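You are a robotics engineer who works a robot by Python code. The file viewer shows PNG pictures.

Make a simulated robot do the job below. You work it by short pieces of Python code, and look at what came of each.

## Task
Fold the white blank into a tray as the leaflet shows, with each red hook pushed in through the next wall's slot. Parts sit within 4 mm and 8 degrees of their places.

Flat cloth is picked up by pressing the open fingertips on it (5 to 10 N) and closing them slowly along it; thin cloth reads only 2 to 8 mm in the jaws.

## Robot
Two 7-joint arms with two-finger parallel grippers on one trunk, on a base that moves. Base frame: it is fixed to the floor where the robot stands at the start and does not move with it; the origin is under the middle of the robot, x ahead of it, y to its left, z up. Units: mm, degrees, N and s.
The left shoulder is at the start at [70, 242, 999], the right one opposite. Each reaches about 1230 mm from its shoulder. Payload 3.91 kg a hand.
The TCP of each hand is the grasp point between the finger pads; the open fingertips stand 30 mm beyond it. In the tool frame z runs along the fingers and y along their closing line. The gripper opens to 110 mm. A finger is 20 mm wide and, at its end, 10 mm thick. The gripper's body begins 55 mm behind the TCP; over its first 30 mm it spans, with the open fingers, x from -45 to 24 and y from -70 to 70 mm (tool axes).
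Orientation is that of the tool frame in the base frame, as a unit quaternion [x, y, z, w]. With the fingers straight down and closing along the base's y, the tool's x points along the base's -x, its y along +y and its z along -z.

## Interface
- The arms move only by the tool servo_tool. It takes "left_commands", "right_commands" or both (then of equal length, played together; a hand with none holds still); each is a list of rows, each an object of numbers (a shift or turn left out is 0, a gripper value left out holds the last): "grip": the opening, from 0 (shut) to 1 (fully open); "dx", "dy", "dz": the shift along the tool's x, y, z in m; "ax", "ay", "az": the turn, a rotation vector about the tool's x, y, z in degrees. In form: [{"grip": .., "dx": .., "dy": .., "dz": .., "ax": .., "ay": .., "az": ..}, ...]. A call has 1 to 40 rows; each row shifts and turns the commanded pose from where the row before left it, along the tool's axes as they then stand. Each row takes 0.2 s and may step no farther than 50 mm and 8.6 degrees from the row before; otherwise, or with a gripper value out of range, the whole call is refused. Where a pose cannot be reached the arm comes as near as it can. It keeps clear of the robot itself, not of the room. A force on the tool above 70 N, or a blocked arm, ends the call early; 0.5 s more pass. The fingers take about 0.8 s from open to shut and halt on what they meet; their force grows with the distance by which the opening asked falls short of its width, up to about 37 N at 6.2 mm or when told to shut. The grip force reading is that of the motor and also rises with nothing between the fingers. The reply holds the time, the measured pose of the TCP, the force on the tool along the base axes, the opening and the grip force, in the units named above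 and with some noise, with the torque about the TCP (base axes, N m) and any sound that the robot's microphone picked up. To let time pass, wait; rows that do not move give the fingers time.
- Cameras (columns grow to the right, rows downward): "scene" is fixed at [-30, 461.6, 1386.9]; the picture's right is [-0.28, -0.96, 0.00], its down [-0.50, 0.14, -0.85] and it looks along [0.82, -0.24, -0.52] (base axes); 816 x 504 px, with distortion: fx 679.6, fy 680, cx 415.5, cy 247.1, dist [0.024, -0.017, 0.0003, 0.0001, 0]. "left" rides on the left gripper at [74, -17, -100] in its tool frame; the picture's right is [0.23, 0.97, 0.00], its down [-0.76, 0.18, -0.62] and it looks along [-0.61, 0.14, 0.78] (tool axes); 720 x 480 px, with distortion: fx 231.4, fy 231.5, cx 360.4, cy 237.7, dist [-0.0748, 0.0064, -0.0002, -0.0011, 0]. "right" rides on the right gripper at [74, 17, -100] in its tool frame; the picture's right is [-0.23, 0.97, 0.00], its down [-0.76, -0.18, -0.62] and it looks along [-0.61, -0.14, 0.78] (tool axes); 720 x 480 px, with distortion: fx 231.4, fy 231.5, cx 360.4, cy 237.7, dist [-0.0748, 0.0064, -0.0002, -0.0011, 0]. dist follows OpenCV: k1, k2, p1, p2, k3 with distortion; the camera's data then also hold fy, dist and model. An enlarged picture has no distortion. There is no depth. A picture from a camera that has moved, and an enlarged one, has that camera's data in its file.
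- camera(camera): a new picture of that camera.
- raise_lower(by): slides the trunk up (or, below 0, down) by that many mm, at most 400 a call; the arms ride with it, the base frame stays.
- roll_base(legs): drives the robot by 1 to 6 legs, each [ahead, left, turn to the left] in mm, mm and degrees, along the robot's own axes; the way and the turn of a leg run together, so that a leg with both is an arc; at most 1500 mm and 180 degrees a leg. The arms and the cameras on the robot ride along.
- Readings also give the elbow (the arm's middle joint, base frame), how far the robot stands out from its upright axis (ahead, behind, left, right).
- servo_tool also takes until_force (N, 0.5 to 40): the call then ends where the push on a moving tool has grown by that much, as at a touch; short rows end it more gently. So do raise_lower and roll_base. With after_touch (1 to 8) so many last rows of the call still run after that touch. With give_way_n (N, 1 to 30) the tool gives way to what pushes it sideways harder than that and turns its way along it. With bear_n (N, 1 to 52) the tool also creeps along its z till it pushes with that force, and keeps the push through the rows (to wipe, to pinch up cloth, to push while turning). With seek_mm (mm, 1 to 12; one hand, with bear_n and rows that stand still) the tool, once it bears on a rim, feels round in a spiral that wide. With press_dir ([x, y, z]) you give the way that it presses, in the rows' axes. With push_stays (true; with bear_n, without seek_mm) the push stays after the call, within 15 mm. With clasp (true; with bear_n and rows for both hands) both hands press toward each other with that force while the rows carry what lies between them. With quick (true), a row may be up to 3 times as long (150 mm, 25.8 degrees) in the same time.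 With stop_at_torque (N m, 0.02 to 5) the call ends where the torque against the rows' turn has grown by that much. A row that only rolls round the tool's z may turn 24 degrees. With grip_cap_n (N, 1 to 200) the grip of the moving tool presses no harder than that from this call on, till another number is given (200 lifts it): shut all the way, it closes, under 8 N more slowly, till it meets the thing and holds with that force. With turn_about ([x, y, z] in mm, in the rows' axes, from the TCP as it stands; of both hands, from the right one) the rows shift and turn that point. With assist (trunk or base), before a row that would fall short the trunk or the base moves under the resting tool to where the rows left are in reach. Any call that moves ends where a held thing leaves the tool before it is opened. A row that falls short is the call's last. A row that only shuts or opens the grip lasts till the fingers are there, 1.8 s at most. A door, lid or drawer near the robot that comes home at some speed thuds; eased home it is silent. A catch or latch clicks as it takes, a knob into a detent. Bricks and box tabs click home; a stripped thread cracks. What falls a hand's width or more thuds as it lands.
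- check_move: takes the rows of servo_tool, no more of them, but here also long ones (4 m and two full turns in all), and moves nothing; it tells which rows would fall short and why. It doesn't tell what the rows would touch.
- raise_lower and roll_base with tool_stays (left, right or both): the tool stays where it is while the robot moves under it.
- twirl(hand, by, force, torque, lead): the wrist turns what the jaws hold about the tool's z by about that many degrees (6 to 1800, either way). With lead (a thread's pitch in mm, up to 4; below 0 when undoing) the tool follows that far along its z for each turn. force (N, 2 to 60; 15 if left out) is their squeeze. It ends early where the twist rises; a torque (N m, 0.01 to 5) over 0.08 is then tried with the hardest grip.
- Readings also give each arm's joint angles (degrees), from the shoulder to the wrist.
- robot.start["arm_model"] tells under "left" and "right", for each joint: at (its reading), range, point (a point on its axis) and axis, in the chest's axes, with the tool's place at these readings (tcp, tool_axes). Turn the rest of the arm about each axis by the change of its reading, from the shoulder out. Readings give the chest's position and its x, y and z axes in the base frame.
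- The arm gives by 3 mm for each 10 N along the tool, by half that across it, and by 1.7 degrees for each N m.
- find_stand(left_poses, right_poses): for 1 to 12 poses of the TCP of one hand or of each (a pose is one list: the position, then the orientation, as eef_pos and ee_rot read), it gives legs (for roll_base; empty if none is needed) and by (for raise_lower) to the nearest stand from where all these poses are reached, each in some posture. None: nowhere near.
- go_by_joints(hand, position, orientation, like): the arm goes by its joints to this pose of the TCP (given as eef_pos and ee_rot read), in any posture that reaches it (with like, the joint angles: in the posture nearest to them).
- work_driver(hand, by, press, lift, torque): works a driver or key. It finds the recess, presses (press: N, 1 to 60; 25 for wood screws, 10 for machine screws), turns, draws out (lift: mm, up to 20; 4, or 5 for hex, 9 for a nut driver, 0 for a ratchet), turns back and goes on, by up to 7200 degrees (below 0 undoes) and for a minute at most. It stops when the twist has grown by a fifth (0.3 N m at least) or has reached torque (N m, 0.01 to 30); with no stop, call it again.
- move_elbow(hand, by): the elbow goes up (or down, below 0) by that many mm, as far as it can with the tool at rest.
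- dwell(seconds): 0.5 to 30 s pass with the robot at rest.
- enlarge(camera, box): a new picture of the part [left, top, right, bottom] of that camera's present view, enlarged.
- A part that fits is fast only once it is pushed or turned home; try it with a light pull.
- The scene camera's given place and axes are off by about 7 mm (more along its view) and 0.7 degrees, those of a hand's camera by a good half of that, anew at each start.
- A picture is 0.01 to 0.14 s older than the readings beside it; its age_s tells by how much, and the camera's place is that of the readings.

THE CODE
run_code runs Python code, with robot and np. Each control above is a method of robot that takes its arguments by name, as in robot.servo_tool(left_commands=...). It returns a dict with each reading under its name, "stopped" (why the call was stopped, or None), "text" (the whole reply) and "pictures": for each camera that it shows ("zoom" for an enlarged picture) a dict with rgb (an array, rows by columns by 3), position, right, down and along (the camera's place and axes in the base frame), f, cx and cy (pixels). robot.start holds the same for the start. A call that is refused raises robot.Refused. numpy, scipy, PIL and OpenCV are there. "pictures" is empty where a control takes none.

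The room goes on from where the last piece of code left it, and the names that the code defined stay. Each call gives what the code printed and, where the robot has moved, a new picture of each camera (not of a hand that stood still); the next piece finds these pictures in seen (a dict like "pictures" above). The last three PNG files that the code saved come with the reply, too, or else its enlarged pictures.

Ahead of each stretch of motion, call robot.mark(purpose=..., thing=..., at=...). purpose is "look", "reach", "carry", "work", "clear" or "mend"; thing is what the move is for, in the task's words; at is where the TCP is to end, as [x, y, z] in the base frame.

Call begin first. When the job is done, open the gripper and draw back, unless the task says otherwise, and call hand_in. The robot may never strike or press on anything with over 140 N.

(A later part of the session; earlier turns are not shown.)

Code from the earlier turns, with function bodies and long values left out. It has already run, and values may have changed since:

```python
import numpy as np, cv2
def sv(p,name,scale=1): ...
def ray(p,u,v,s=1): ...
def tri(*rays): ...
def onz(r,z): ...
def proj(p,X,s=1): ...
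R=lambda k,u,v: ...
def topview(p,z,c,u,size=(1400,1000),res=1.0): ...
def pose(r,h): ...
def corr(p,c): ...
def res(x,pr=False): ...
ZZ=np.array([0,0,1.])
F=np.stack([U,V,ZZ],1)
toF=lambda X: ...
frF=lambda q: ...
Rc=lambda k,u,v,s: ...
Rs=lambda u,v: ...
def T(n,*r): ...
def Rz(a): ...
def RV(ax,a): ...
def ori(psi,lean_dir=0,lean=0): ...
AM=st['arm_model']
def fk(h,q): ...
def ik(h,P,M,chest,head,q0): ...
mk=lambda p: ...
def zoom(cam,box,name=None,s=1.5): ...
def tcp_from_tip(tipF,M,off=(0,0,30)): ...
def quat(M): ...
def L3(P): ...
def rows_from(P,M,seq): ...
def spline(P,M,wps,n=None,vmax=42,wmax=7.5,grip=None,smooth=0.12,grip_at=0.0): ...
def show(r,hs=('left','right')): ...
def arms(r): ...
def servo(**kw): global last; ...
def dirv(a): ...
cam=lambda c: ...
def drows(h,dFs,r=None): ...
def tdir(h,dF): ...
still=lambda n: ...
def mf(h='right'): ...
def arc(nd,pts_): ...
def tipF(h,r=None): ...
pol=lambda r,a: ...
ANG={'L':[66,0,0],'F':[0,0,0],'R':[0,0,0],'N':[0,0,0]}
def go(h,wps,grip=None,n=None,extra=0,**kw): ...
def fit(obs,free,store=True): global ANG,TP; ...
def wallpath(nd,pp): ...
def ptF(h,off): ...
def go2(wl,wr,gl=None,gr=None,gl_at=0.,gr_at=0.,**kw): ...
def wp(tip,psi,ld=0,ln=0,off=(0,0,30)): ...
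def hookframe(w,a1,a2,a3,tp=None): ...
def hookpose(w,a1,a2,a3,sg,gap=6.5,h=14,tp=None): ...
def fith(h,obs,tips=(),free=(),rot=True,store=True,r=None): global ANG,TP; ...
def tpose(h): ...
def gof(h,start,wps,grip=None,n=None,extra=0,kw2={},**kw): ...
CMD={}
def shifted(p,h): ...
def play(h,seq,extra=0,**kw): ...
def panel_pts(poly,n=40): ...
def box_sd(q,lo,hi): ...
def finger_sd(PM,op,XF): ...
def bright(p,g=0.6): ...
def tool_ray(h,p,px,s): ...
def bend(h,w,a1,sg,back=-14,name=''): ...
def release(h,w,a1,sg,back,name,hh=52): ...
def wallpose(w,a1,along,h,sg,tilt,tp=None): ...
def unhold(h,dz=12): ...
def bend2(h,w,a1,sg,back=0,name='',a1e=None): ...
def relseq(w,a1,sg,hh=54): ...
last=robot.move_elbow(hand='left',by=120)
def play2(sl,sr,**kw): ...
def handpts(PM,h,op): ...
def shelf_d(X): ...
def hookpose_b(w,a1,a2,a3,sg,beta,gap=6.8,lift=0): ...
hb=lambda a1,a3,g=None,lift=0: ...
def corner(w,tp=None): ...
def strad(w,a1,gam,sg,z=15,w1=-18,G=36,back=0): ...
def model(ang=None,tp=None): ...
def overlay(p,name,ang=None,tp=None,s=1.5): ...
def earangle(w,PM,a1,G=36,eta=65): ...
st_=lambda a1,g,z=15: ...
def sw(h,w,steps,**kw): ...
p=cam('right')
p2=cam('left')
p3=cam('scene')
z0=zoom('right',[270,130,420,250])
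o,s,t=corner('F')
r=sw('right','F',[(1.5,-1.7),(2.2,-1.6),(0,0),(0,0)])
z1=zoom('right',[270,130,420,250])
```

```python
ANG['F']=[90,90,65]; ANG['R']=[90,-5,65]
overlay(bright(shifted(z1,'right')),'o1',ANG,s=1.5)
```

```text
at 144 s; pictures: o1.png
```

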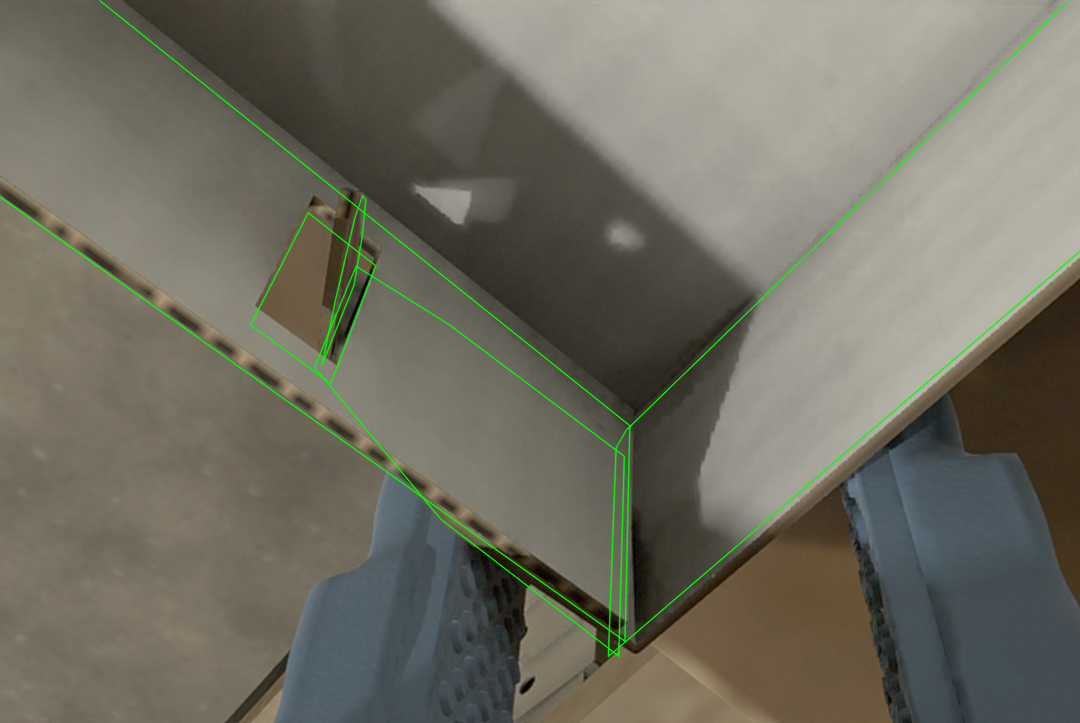

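```python
print(AM['right']['range'])
q0=np.array(last['right_joint angles']);ch=np.array(last['chest position'])
for sg in (1,-1):
    for a1,g in [(66,0),(66,10),(70,18),(83.5,24),(83.5,35)]:
        P,M=strad('L',a1,g,sg)
        qq=q0.copy(); psi=np.degrees(np.arctan2(*(F.T@M[:,0])[[1,0]]))%360; qq[6]-=(psi-145)
        q,e,el=ik('right',P,M,ch,0,qq)
        print(sg,a1,g,'psi %.0f'%psi,np.round(q),round(e,1),toF(el),earangle('L',(P,M),a1))
```

```text
[[-66.0, 170.0], [-23.0, 147.0], [-147.0, 147.0], [2.0, 144.0], [-164.0, 164.0], [-115.0, 115.0], [-172.0, 172.0]]
1 66 0 psi 90 [  88.    3. -103.   66.  -86.   78.    6.] 0.0 [ 124.29 -415.92  340.  ] (np.float64(-0.5), array([ 2.25, 46.07, 23.39]))
1 66 10 psi 80 [  88.    3. -103.   66.  -86.   77.   16.] 0.0 [ 126.47 -419.06  340.5 ] (np.float64(21.5), array([16.64, 38.59, 29.8 ]))
1 70 18 psi 72 [  89.    4. -103.   67.  -86.   77.   25.] 0.0 [ 129.97 -424.21  341.44] (np.float64(38.0), array([27.42, 29.38, 31.76]))
1 83.5 24 psi 66 [  89.    5. -104.   69.  -86.   77.   31.] 0.0 [ 137.07 -435.06  343.5 ] (np.float64(48.5), array([38.34, 22.27, 25.  ]))
1 83.5 35 psi 55 [  89.    6. -104.   70.  -86.   77.   43.] 0.0 [ 139.38 -438.71  344.19] (np.float64(65.5), array([42.51,  9.43, 25.47]))
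-1 66 0 psi 270 [  86.    4.  -99.   67.  -90.   80. -172.] 6.3 [ 127.15 -421.89  321.13] (np.float64(-0.5), array([ 2.25, 46.07, 23.39]))
-1 66 10 psi 260 [  88.    3. -103.   66.  -86.   77. -164.] 0.0 [ 126.42 -418.99  340.49] (np.float64(21.5), array([16.64, 38.59, 29.8 ]))
-1 70 18 psi 252 [  89.    4. -103.   67.  -86.   77. -155.] 0.0 [ 129.92 -424.12  341.43] (np.float64(38.0), array([27.42, 29.38, 31.76]))
-1 83.5 24 psi 246 [  89.    5. -104.   69.  -86.   77. -149.] 0.0 [ 137.02 -434.97  343.49] (np.float64(48.5), array([38.34, 22.27, 25.  ]))
-1 83.5 35 psi 235 [  89.    6. -104.   70.  -86.   77. -137.] 0.0 [ 139.33 -438.63  344.18] (np.float64(65.5), array([42.51,  9.43, 25.47]))
at 144 s; pictures: none, as the robot has not moved
```

```python
def clear_all(PM,op,ang,skip=()):
    m=model(ang);o={}
    for k,poly in m.items():
        if k.endswith('_o') and k[1]!='s' and k[:-2] not in skip:
            pts=np.vstack([np.linspace(poly[i],poly[(i+1)%len(poly)],int(np.linalg.norm(poly[i]-poly[(i+1)%len(poly)]))+2) for i in range(len(poly))])
            o[k[:-2]]=round(float(finger_sd(PM,op,pts).min()),1)
    k=min(o,key=o.get); return k,o[k]
st=tpose('right'); tip0=toF(st[0]+30*st[1][:,2]); m0=-F.T@st[1][:,0]
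A=strad('L',66,12,-1,z=15,back=15); tipA=toF(A[0]+30*A[1][:,2]); print(tip0,tipA,clear_all(A,36,ANG))
wps=[wp(tip0+7*m0+3*ZZ,145),wp(tip0+10*m0+55*ZZ,152),wp(tipA+[0,2,55],252),A]
sq=spline(*st,wps,smooth=0.04)
for P,M,g in sq: print(np.round(toF(P+30*M[:,2]),1),clear_all((P,M),36,ANG))
```

```text
[107.74 -99.16  12.82] [112.    84.06  15.  ] ('Le', 7.0)
[ 112.8 -102.7   22.8] ('Fe', 3.0)
[ 115.1 -103.8   49.7] ('Fe', 9.9)
[115.7 -97.   67.4] ('R', 25.3)
[115.5 -83.8  68.1] ('F', 25.9)
[115.2 -70.4  68.2] ('F', 26.0)
[114.9 -57.   68.4] ('F', 26.2)
[114.7 -43.7  68.5] ('F', 26.3)
[114.4 -30.3  68.7] ('F', 26.5)
[114.1 -16.9  68.8] ('F', 26.6)
[113.8  -3.5  69. ] ('F', 26.8)
[113.6   9.8  69.1] ('F', 26.9)
[113.3  23.2  69.3] ('F', 27.1)
[113.   36.6  69.4] ('F', 28.6)
[112.7  50.   69.6] ('F', 30.4)
[112.5  63.4  69.7] ('L', 31.4)
[112.2  76.7  69.9] ('Le', 32.7)
[112.   84.6  55.3] ('Le', 19.4)
[112.   84.6  28.7] ('Le', 6.8)
[112.   84.1  15. ] ('Le', 7.0)
at 144 s; pictures: none, as the robot has not moved
```

```python
robot.mark(purpose='reach',thing='back wall and its ear at the far corner',at=L3(A[0]))
r=gof('right',st,wps,smooth=0.04,extra=1); show(r); arms(r); print([l for l in r['text'].split('\n') if 'heard' in l])
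p=cam('right'); overlay(bright(shifted(p,'right')),'o1',ANG,s=2)
```

```text
left tip [ -44.77 -106.38   20.33] psi 180.0 lean [-20.09  -0.47] F [ 1.14 -0.08  4.9 ] M [ 0.06 -0.03  0.02] op 0.5 gf 36.8
right tip [109.96  83.45  16.7 ] psi 258.0 lean [-0.16 -0.03] F [ 0.94  0.39 -0.6 ] M [-0.01  0.01  0.01] op 35.5 gf 0.0
left [67.6, 49.6, -80.2, 127.7, 59.3, -78.6, 43.9] elbow [-518.  196.  220.]
right [88.4, 2.8, -100.8, 65.4, -87.5, 79.0, -161.7] elbow [ 122. -414.  337.]
chest [65.3, 103.5, 1117.5]
[]
at 148 s; pictures: scene, right, o1.png
```

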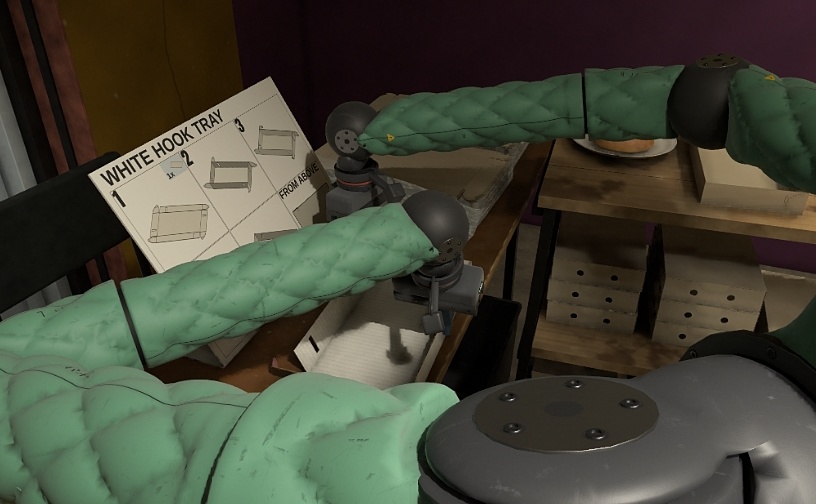

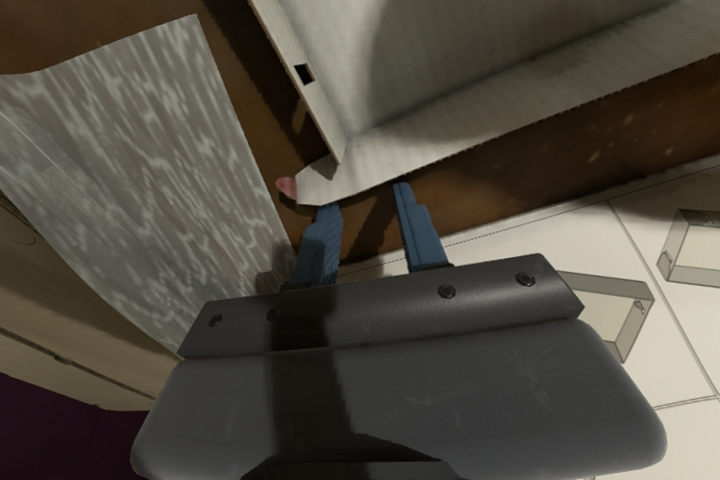

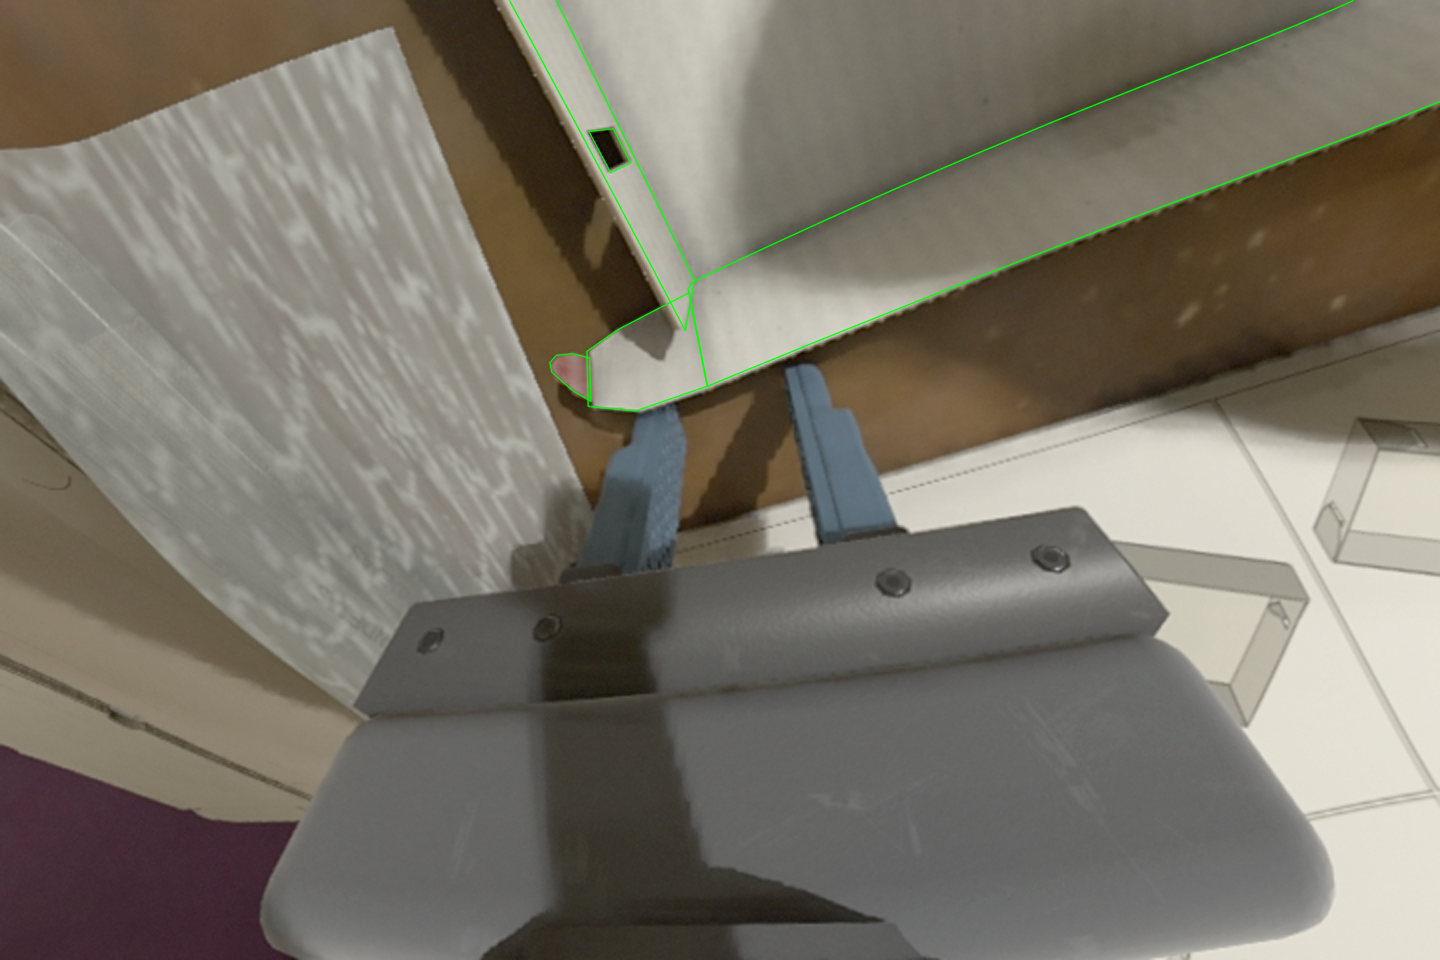

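```python
z=zoom('right',[255,45,435,225]); sv(bright(z),'z0.png',2); overlay(bright(shifted(z,'right')),'o1',ANG,s=2); print(z['rgb'].shape)
m=model(ANG)
for k in ('F','Fs','Le','Lh'): print(k,np.round(proj(shifted(z,'right'),frF(m[k]),2)).tolist())
```

```text
(482, 720, 3)
F [[734.0, 535.0], [711.0, 663.0], [-2913.0, -6310.0], [-756.0, -2597.0], [-669.0, -2429.0]]
Fs [[568.0, 220.0], [517.0, 246.0], [457.0, 128.0], [521.0, 123.0]]
Le [[720.0, 567.0], [541.0, 661.0], [464.0, 714.0], [468.0, 853.0], [588.0, 865.0], [767.0, 803.0]]
Lh [[471.0, 731.0], [427.0, 720.0], [386.0, 723.0], [370.0, 741.0], [376.0, 767.0], [428.0, 813.0], [475.0, 840.0]]
at 148 s; pictures: z0.png, o1.png
```

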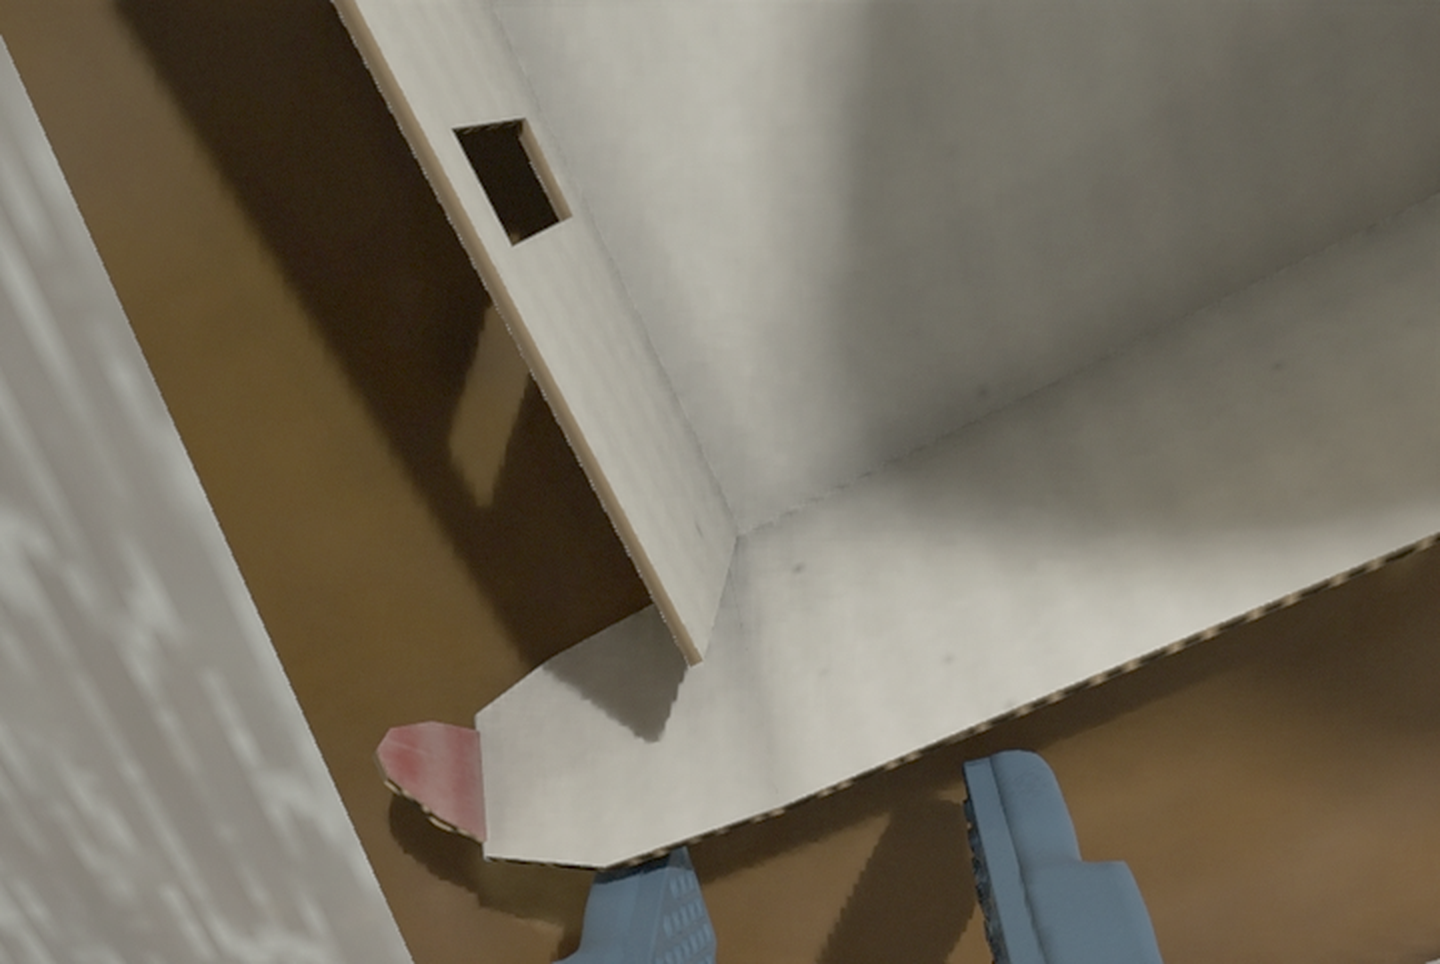

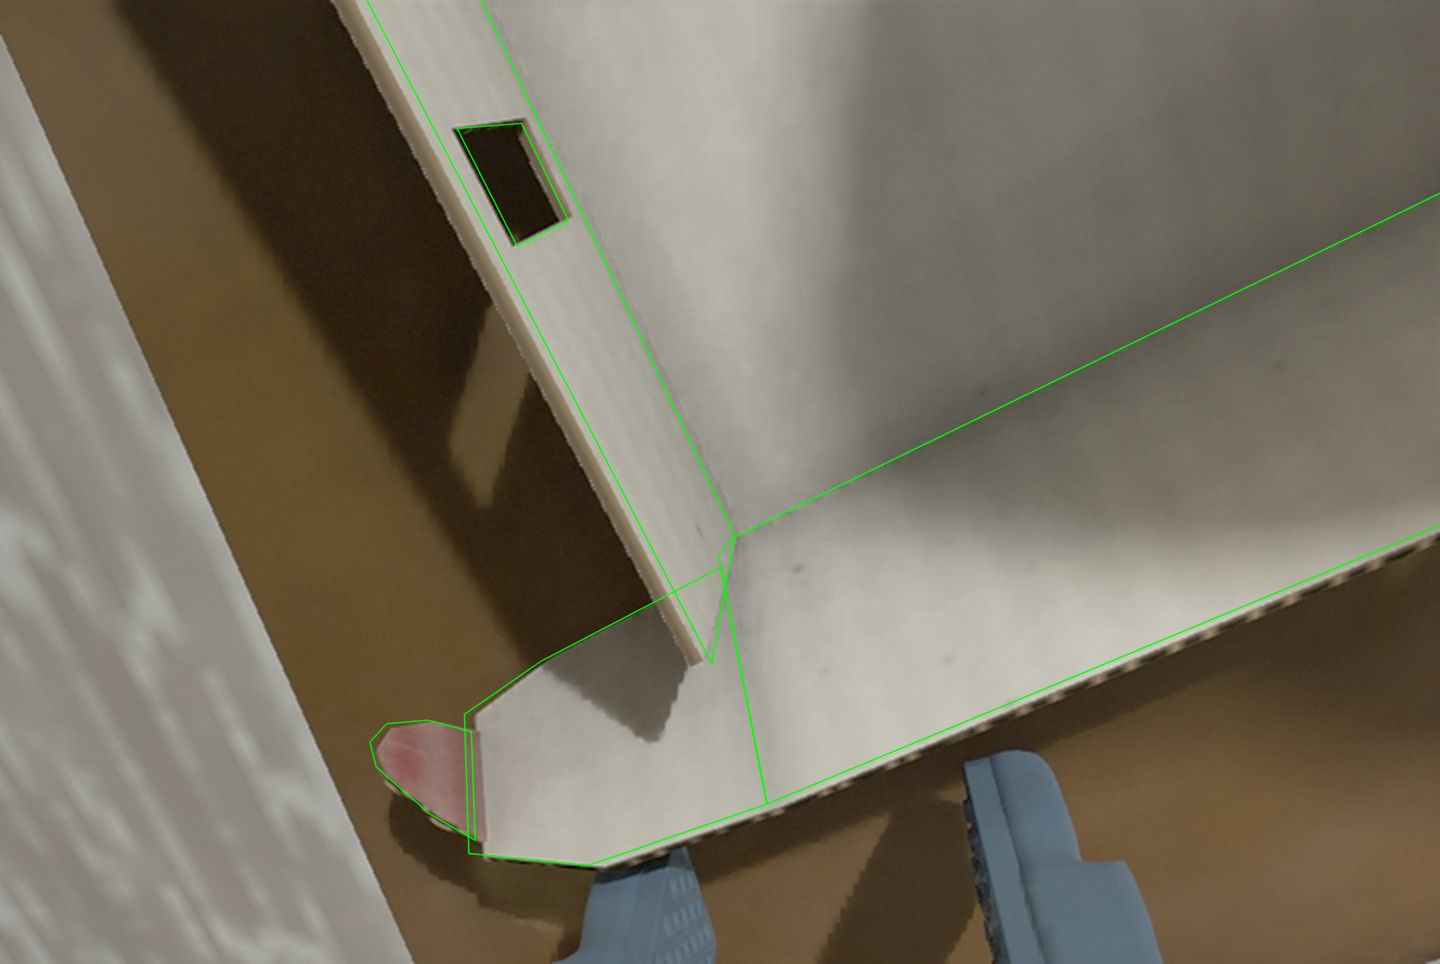

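```python
fith('right',[(z,2,'F',0,(738,535),1),(z,2,'F',1,(702,661),1),(z,2,'Fs',0,(572,216),1),(z,2,'Fs',1,(513,246),1),(z,2,'Fs',2,(452,129),1),(z,2,'Fs',3,(526,119),1),(z,2,'Le',4,(605,866),1)],free=('F0','L0'))
P,M=tpose('right'); print(toF(P+30*M[:,2]), toF(CMD['right'][0]+30*CMD['right'][1][:,2]))
CMD['right']=(0.7*P+0.3*CMD['right'][0],CMD['right'][1])
o,s,t=corner('L')
seq=[(*strad('L',66,12,-1,back=9),None),(*strad('L',67,12,-1),None)]+[(*strad('L',a,g,-1),None) for a,g in [(76,13),(82,18),(83.5,24),(83.5,31),(83.5,35)]]
P,M,_=seq[-1]
for ds,dw in [(-0.5,-2),(-0.3,-2.5),(0,-2.0)]:
    P=P+F@(ds*s+dw*t); seq.append((P,M,None))
robot.mark(purpose='work',thing='back wall and its ear, folded round the far wall',at=L3(P))
r=play('right',seq,extra=2); show(r); print(mf('right'),[l for l in r['text'].split('\n') if 'heard' in l])
z1=zoom('right',[270,130,420,250]); sv(bright(z1),'z1.png',1.3)
```

```text
off [ 1.94 -0.6   0.47] rot [-0.23  0.14  0.09] {'F0': 87.81, 'L0': 62.93} res [ 0.1 -0.6  0.1  0.1  0.   0.1 -0.1  0.   0.   0.   0.   0.1 -0.2  0.2]
[111.9   82.85  17.17] [112.    84.06  15.  ]
left tip [ -44.96 -106.63   20.33] psi 180.0 lean [-20.09  -0.47] F [-0.92  0.11  5.6 ] M [ 0.06 -0.08  0.01] op 0.5 gf 37.5
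right tip [101.79  51.69  14.4 ] psi 235.3 lean [ 0.08 -0.08] F [ 1.33  0.17 -0.3 ] M [0.03 0.03 0.02] op 35.8 gf 0.0
[ 1.37  0.57 -0.18] []
at 151 s; pictures: scene, right, z1.png
```

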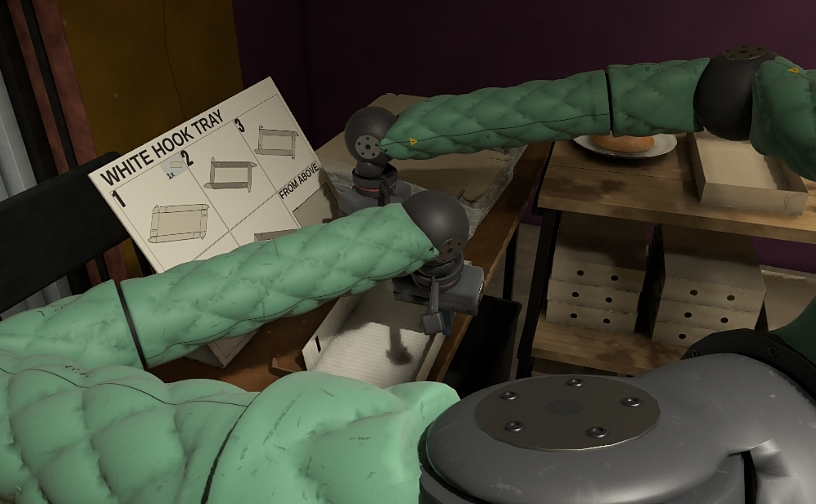

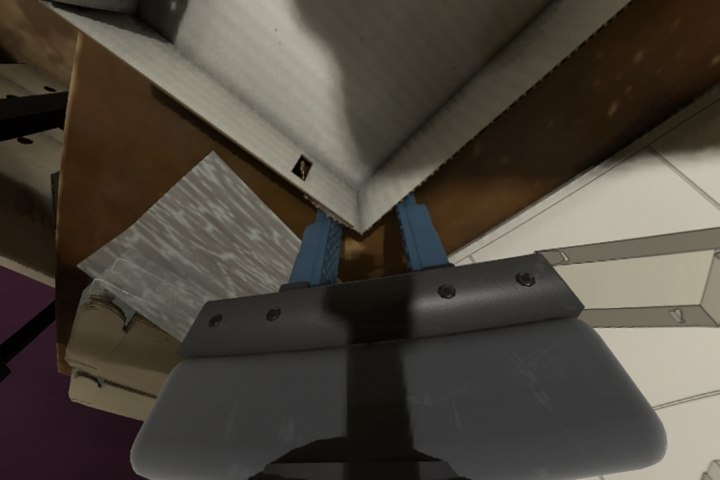

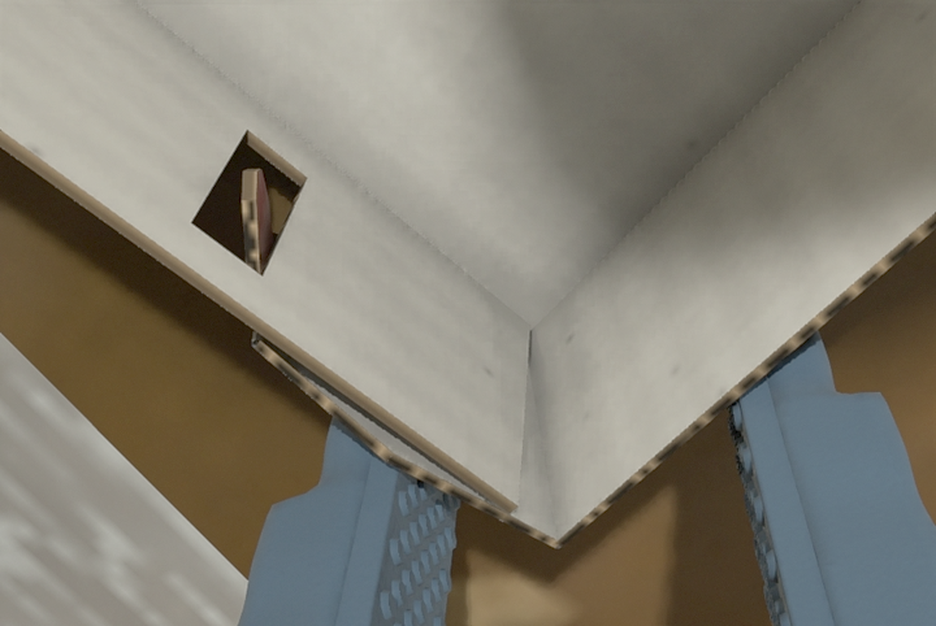

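```python
P,M=CMD['right'];seq=[]
for ds,dw in [(1.2,-2.2),(2.8,-1.8)]:
    P=P+F@(ds*s+dw*t); seq.append((P,M,None))
robot.mark(purpose='work',thing='red hook of the back wall, pushed through the far wall slot',at=L3(P))
r=play('right',seq,extra=2); show(r); print(mf('right'),[l for l in r['text'].split('\n') if 'heard' in l])
z1=zoom('right',[270,130,420,250]); sv(bright(z1),'z1.png',1.3)
```

```text
left tip [ -46.01 -106.75   21.5 ] psi 180.2 lean [-19.94  -0.57] F [-2.55 -1.59  5.8 ] M [ 0.03 -0.11  0.07] op 0.5 gf 37.0
right tip [98.29 47.81 15.8 ] psi 235.3 lean [ 0.16 -0.33] F [2.85 2.03 0.7 ] M [ 0.04 -0.04  0.07] op 36.0 gf 1.2
[ 3.86  2.91 -0.3 ] ['heard: click']
at 152 s; pictures: scene, right, z1.png
```

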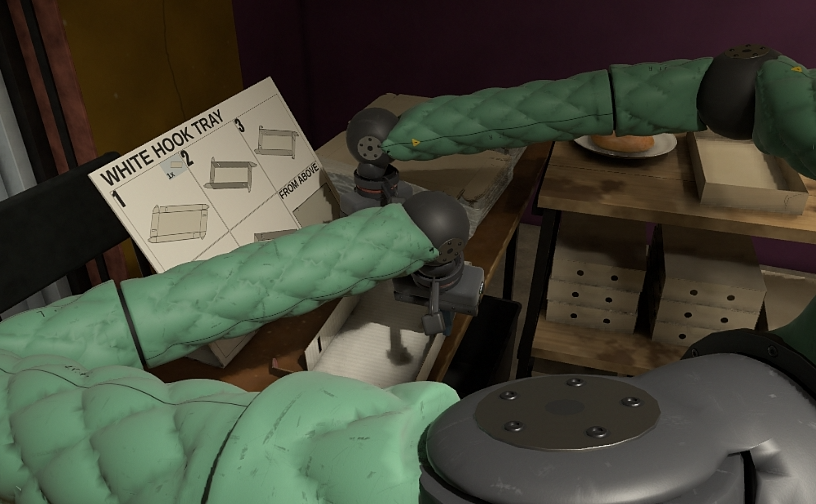

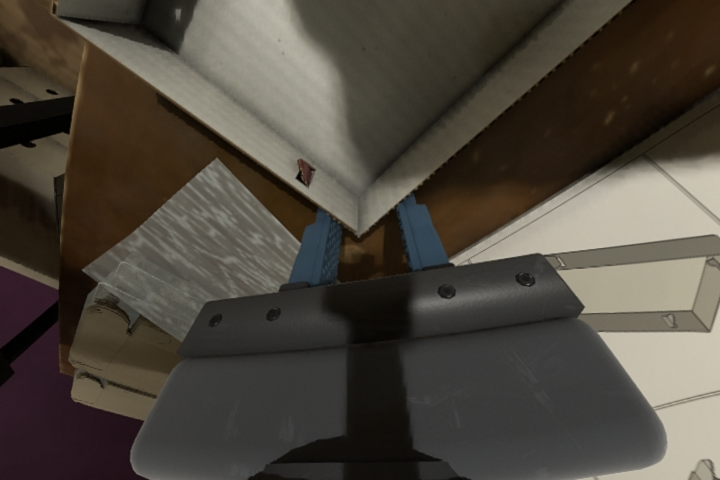

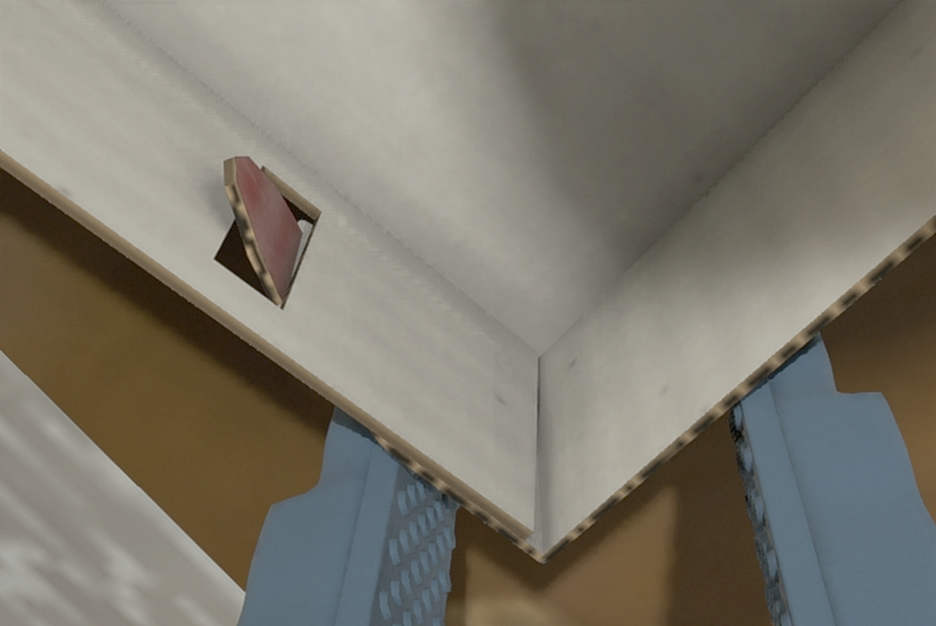

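```python
ANG['L']=[90,90,55]; ANG['F']=[90,90,65]
fith('right',[(z1,1.3,'F',0,(539,357),1),(z1,1.3,'F',1,(536,533),1),(z1,1.3,'Fs',0,(322,212),1),(z1,1.3,'Fs',1,(283,310),1),(z1,1.3,'Fs',2,(213,258),1),(z1,1.3,'Fs',3,(263,165),1)],free=('F0',))
from scipy.optimize import least_squares
ps=shifted(z1,'right')
def f(x):
    m=model({'L':[90,x[0],x[1]]})
    return np.r_[(proj(ps,frF(m['Lh'][[3]]),1.3)[0]-(238,157)),(proj(ps,frF(m['Lh'][[0]]),1.3)[0]-(300,224))]
sol=least_squares(f,[90,50]); print(sol.x,sol.fun)
ANG['L']=[90,*sol.x]
overlay(bright(ps),'o1',ANG,s=1.5)
zz=zoom('right',[40,0,200,100]); sv(bright(zz),'z0.png',1.3)
```

```text
off [ 3.15 -0.2  -0.69] rot [-0.21 -0.01  0.05] {'F0': 90.33} res [-0.1 -0.3  0.   0.2 -0.1  0.1  0.  -0.1  0.1 -0.  -0.   0.1]
[89.15 32.71] [-1.97 -7.6  -1.62  5.9 ]
at 152 s; pictures: o1.png, z0.png
```

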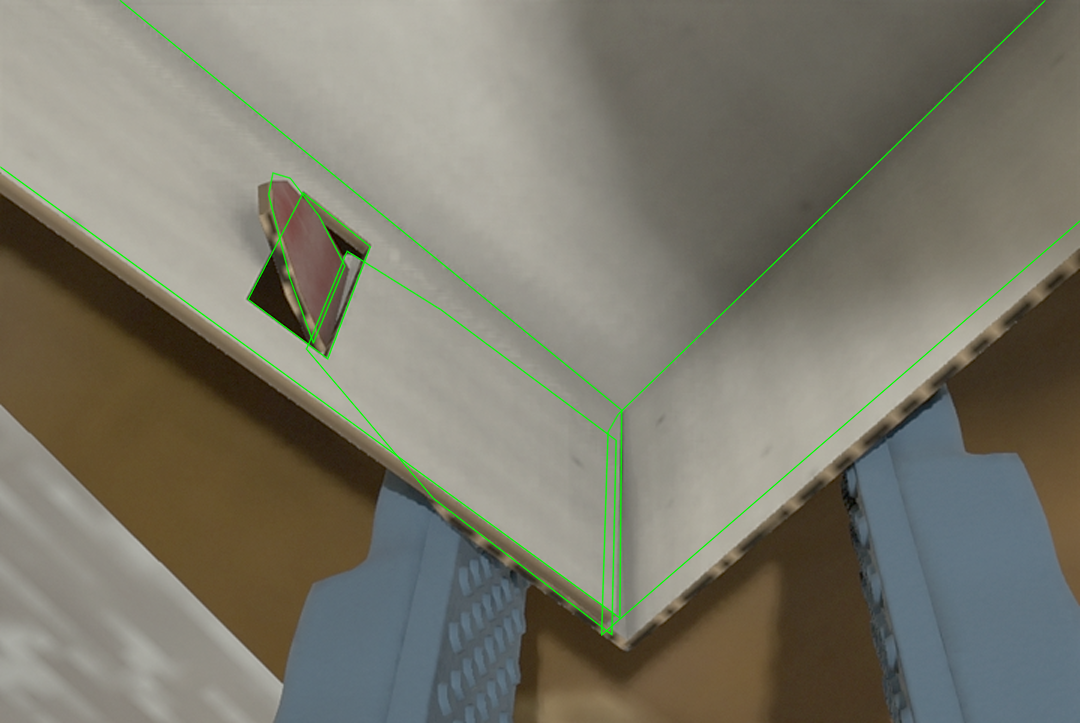

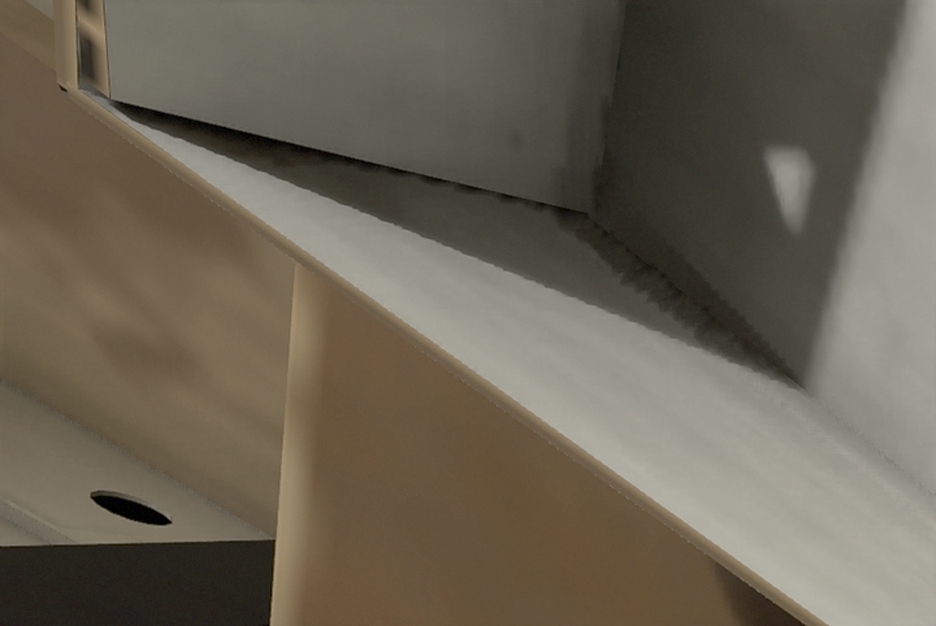

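```python
z2=zoom('right',[270,130,420,250]); sv(bright(z2),'z1.png',1.3)
zz=zoom('right',[520,200,720,380]); sv(bright(zz),'z0.png',1.3)
zz=zoom('left',[540,280,720,400]); sv(bright(zz),'z2.png',1.3)
```

```text
at 152 s; pictures: z1.png, z0.png, z2.png
```

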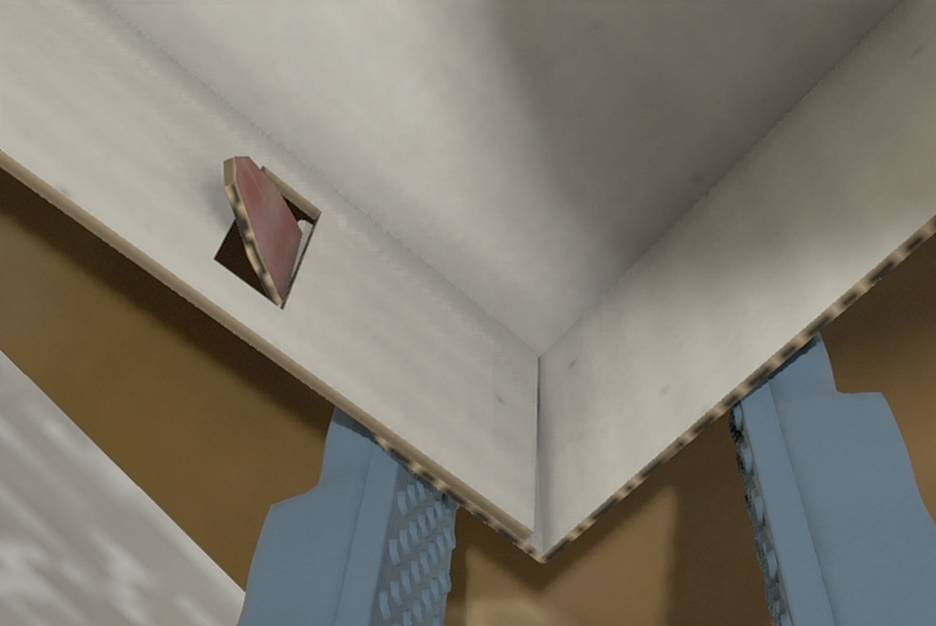

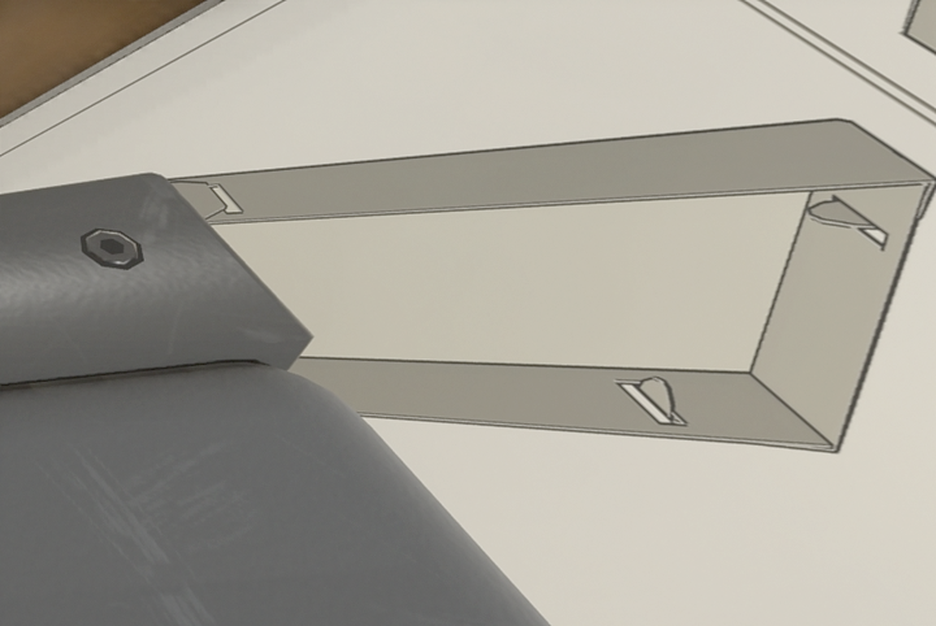

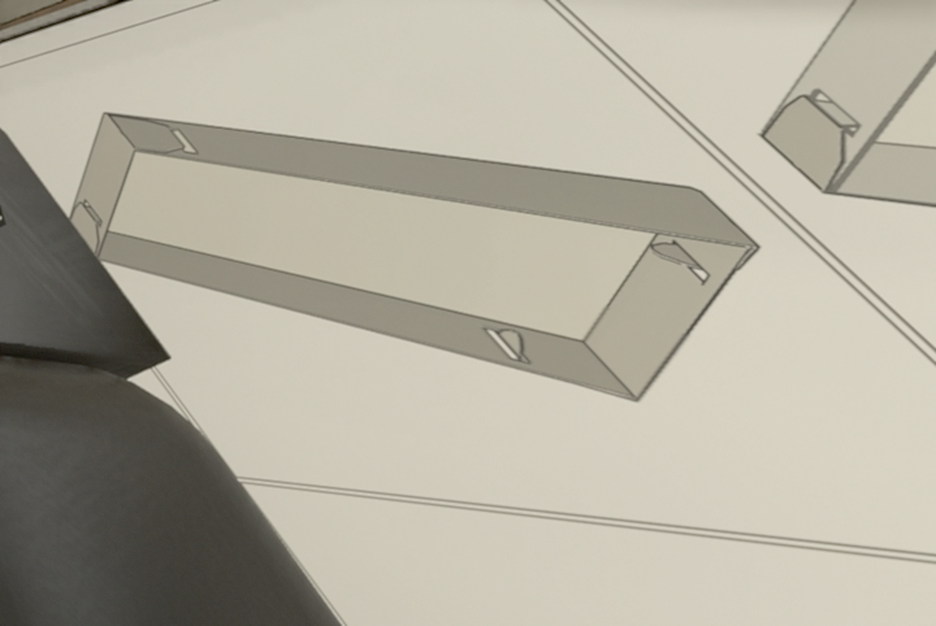

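```python
st=CMD['right']; tip0=toF(st[0]+30*st[1][:,2]); m0=-F.T@st[1][:,0]
wps=[wp(tip0+7*m0+3*ZZ,235),wp(tip0+8*m0+45*ZZ,235)]
robot.mark(purpose='clear',thing='far-back corner of the tray',at=L3(wps[-1][0]))
r=gof('right',st,wps,smooth=0.04,n=4,extra=1); show(r); print([l for l in r['text'].split('\n') if 'heard' in l])
p=cam('right');m=model(ANG)
for k,nm in (('Fs','z0'),('Rs','z1')):
    c=proj(p,frF(m[k].mean(0)[None]),1)[0]; print(k,c)
    c=np.clip(c,[60,40],[660,440])
    zz=zoom('right',[c[0]-60,c[1]-40,c[0]+60,c[1]+40]); sv(bright(zz),nm+'.png',1.3); globals()['Z'+k]=zz
```

```text
left tip [ -45.65 -106.39   21.5 ] psi 180.2 lean [-19.94  -0.57] F [-1.8  -0.73  5.2 ] M [ 0.05 -0.12  0.07] op 0.5 gf 36.7
right tip [102.84  54.38  58.3 ] psi 234.9 lean [-0.08 -0.08] F [ 0.11 -0.53 -0.9 ] M [-0.03  0.01 -0.03] op 36.0 gf 0.0
[]
Fs [311.56 142.83]
Rs [184.78 -51.45]
at 153 s; pictures: scene, right, z0.png, z1.png
```

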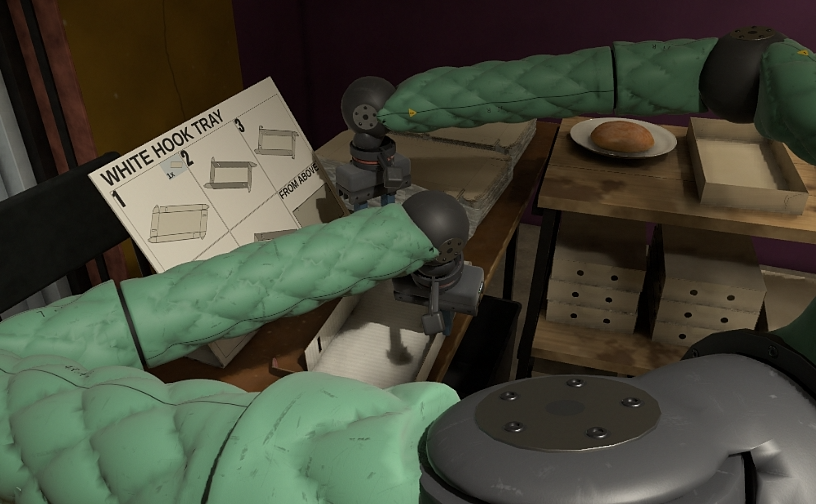

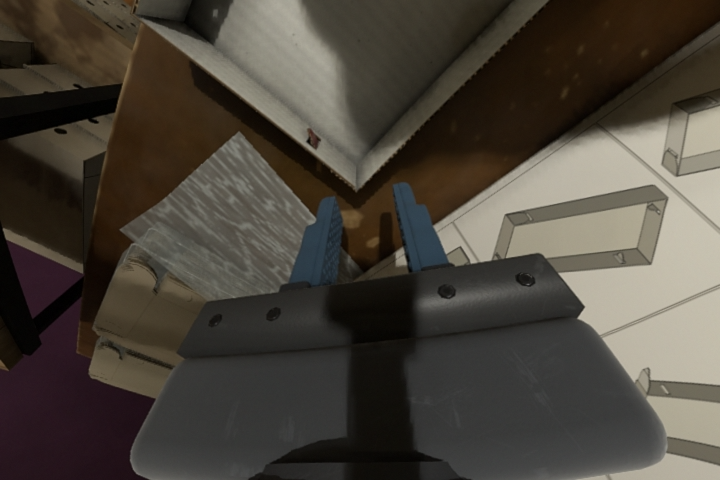

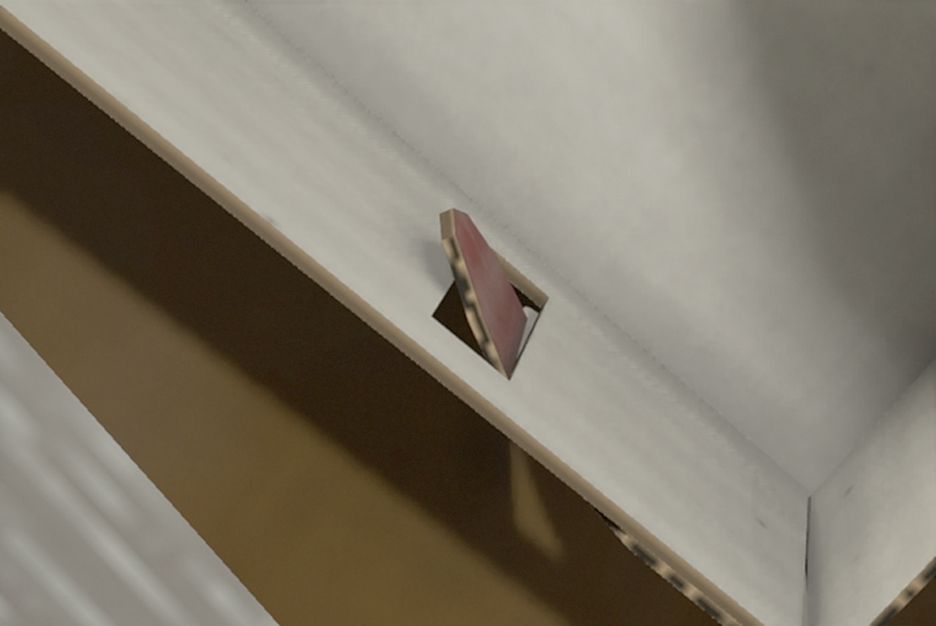

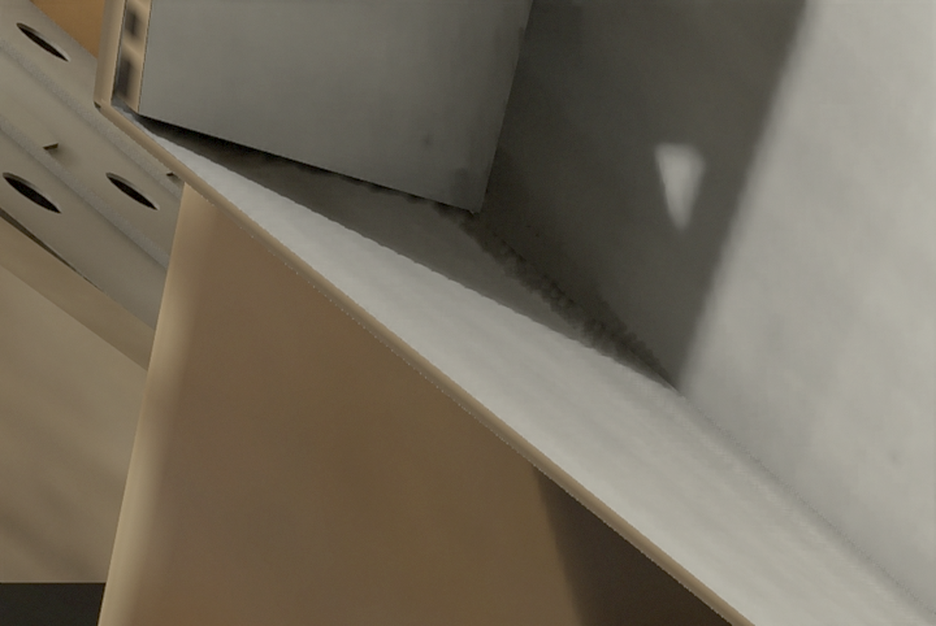

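```python
z=zoom('right',[290,115,410,205]); sv(bright(z),'z0.png',2); print(z['rgb'].shape)
z2=zoom('right',[292,122,337,158]); sv(bright(z2),'z1.png',1.5)
overlay(bright(shifted(z,'right')),'o1',ANG,s=2)
```

```text
(482, 720, 3)
at 153 s; pictures: z0.png, z1.png, o1.png
```

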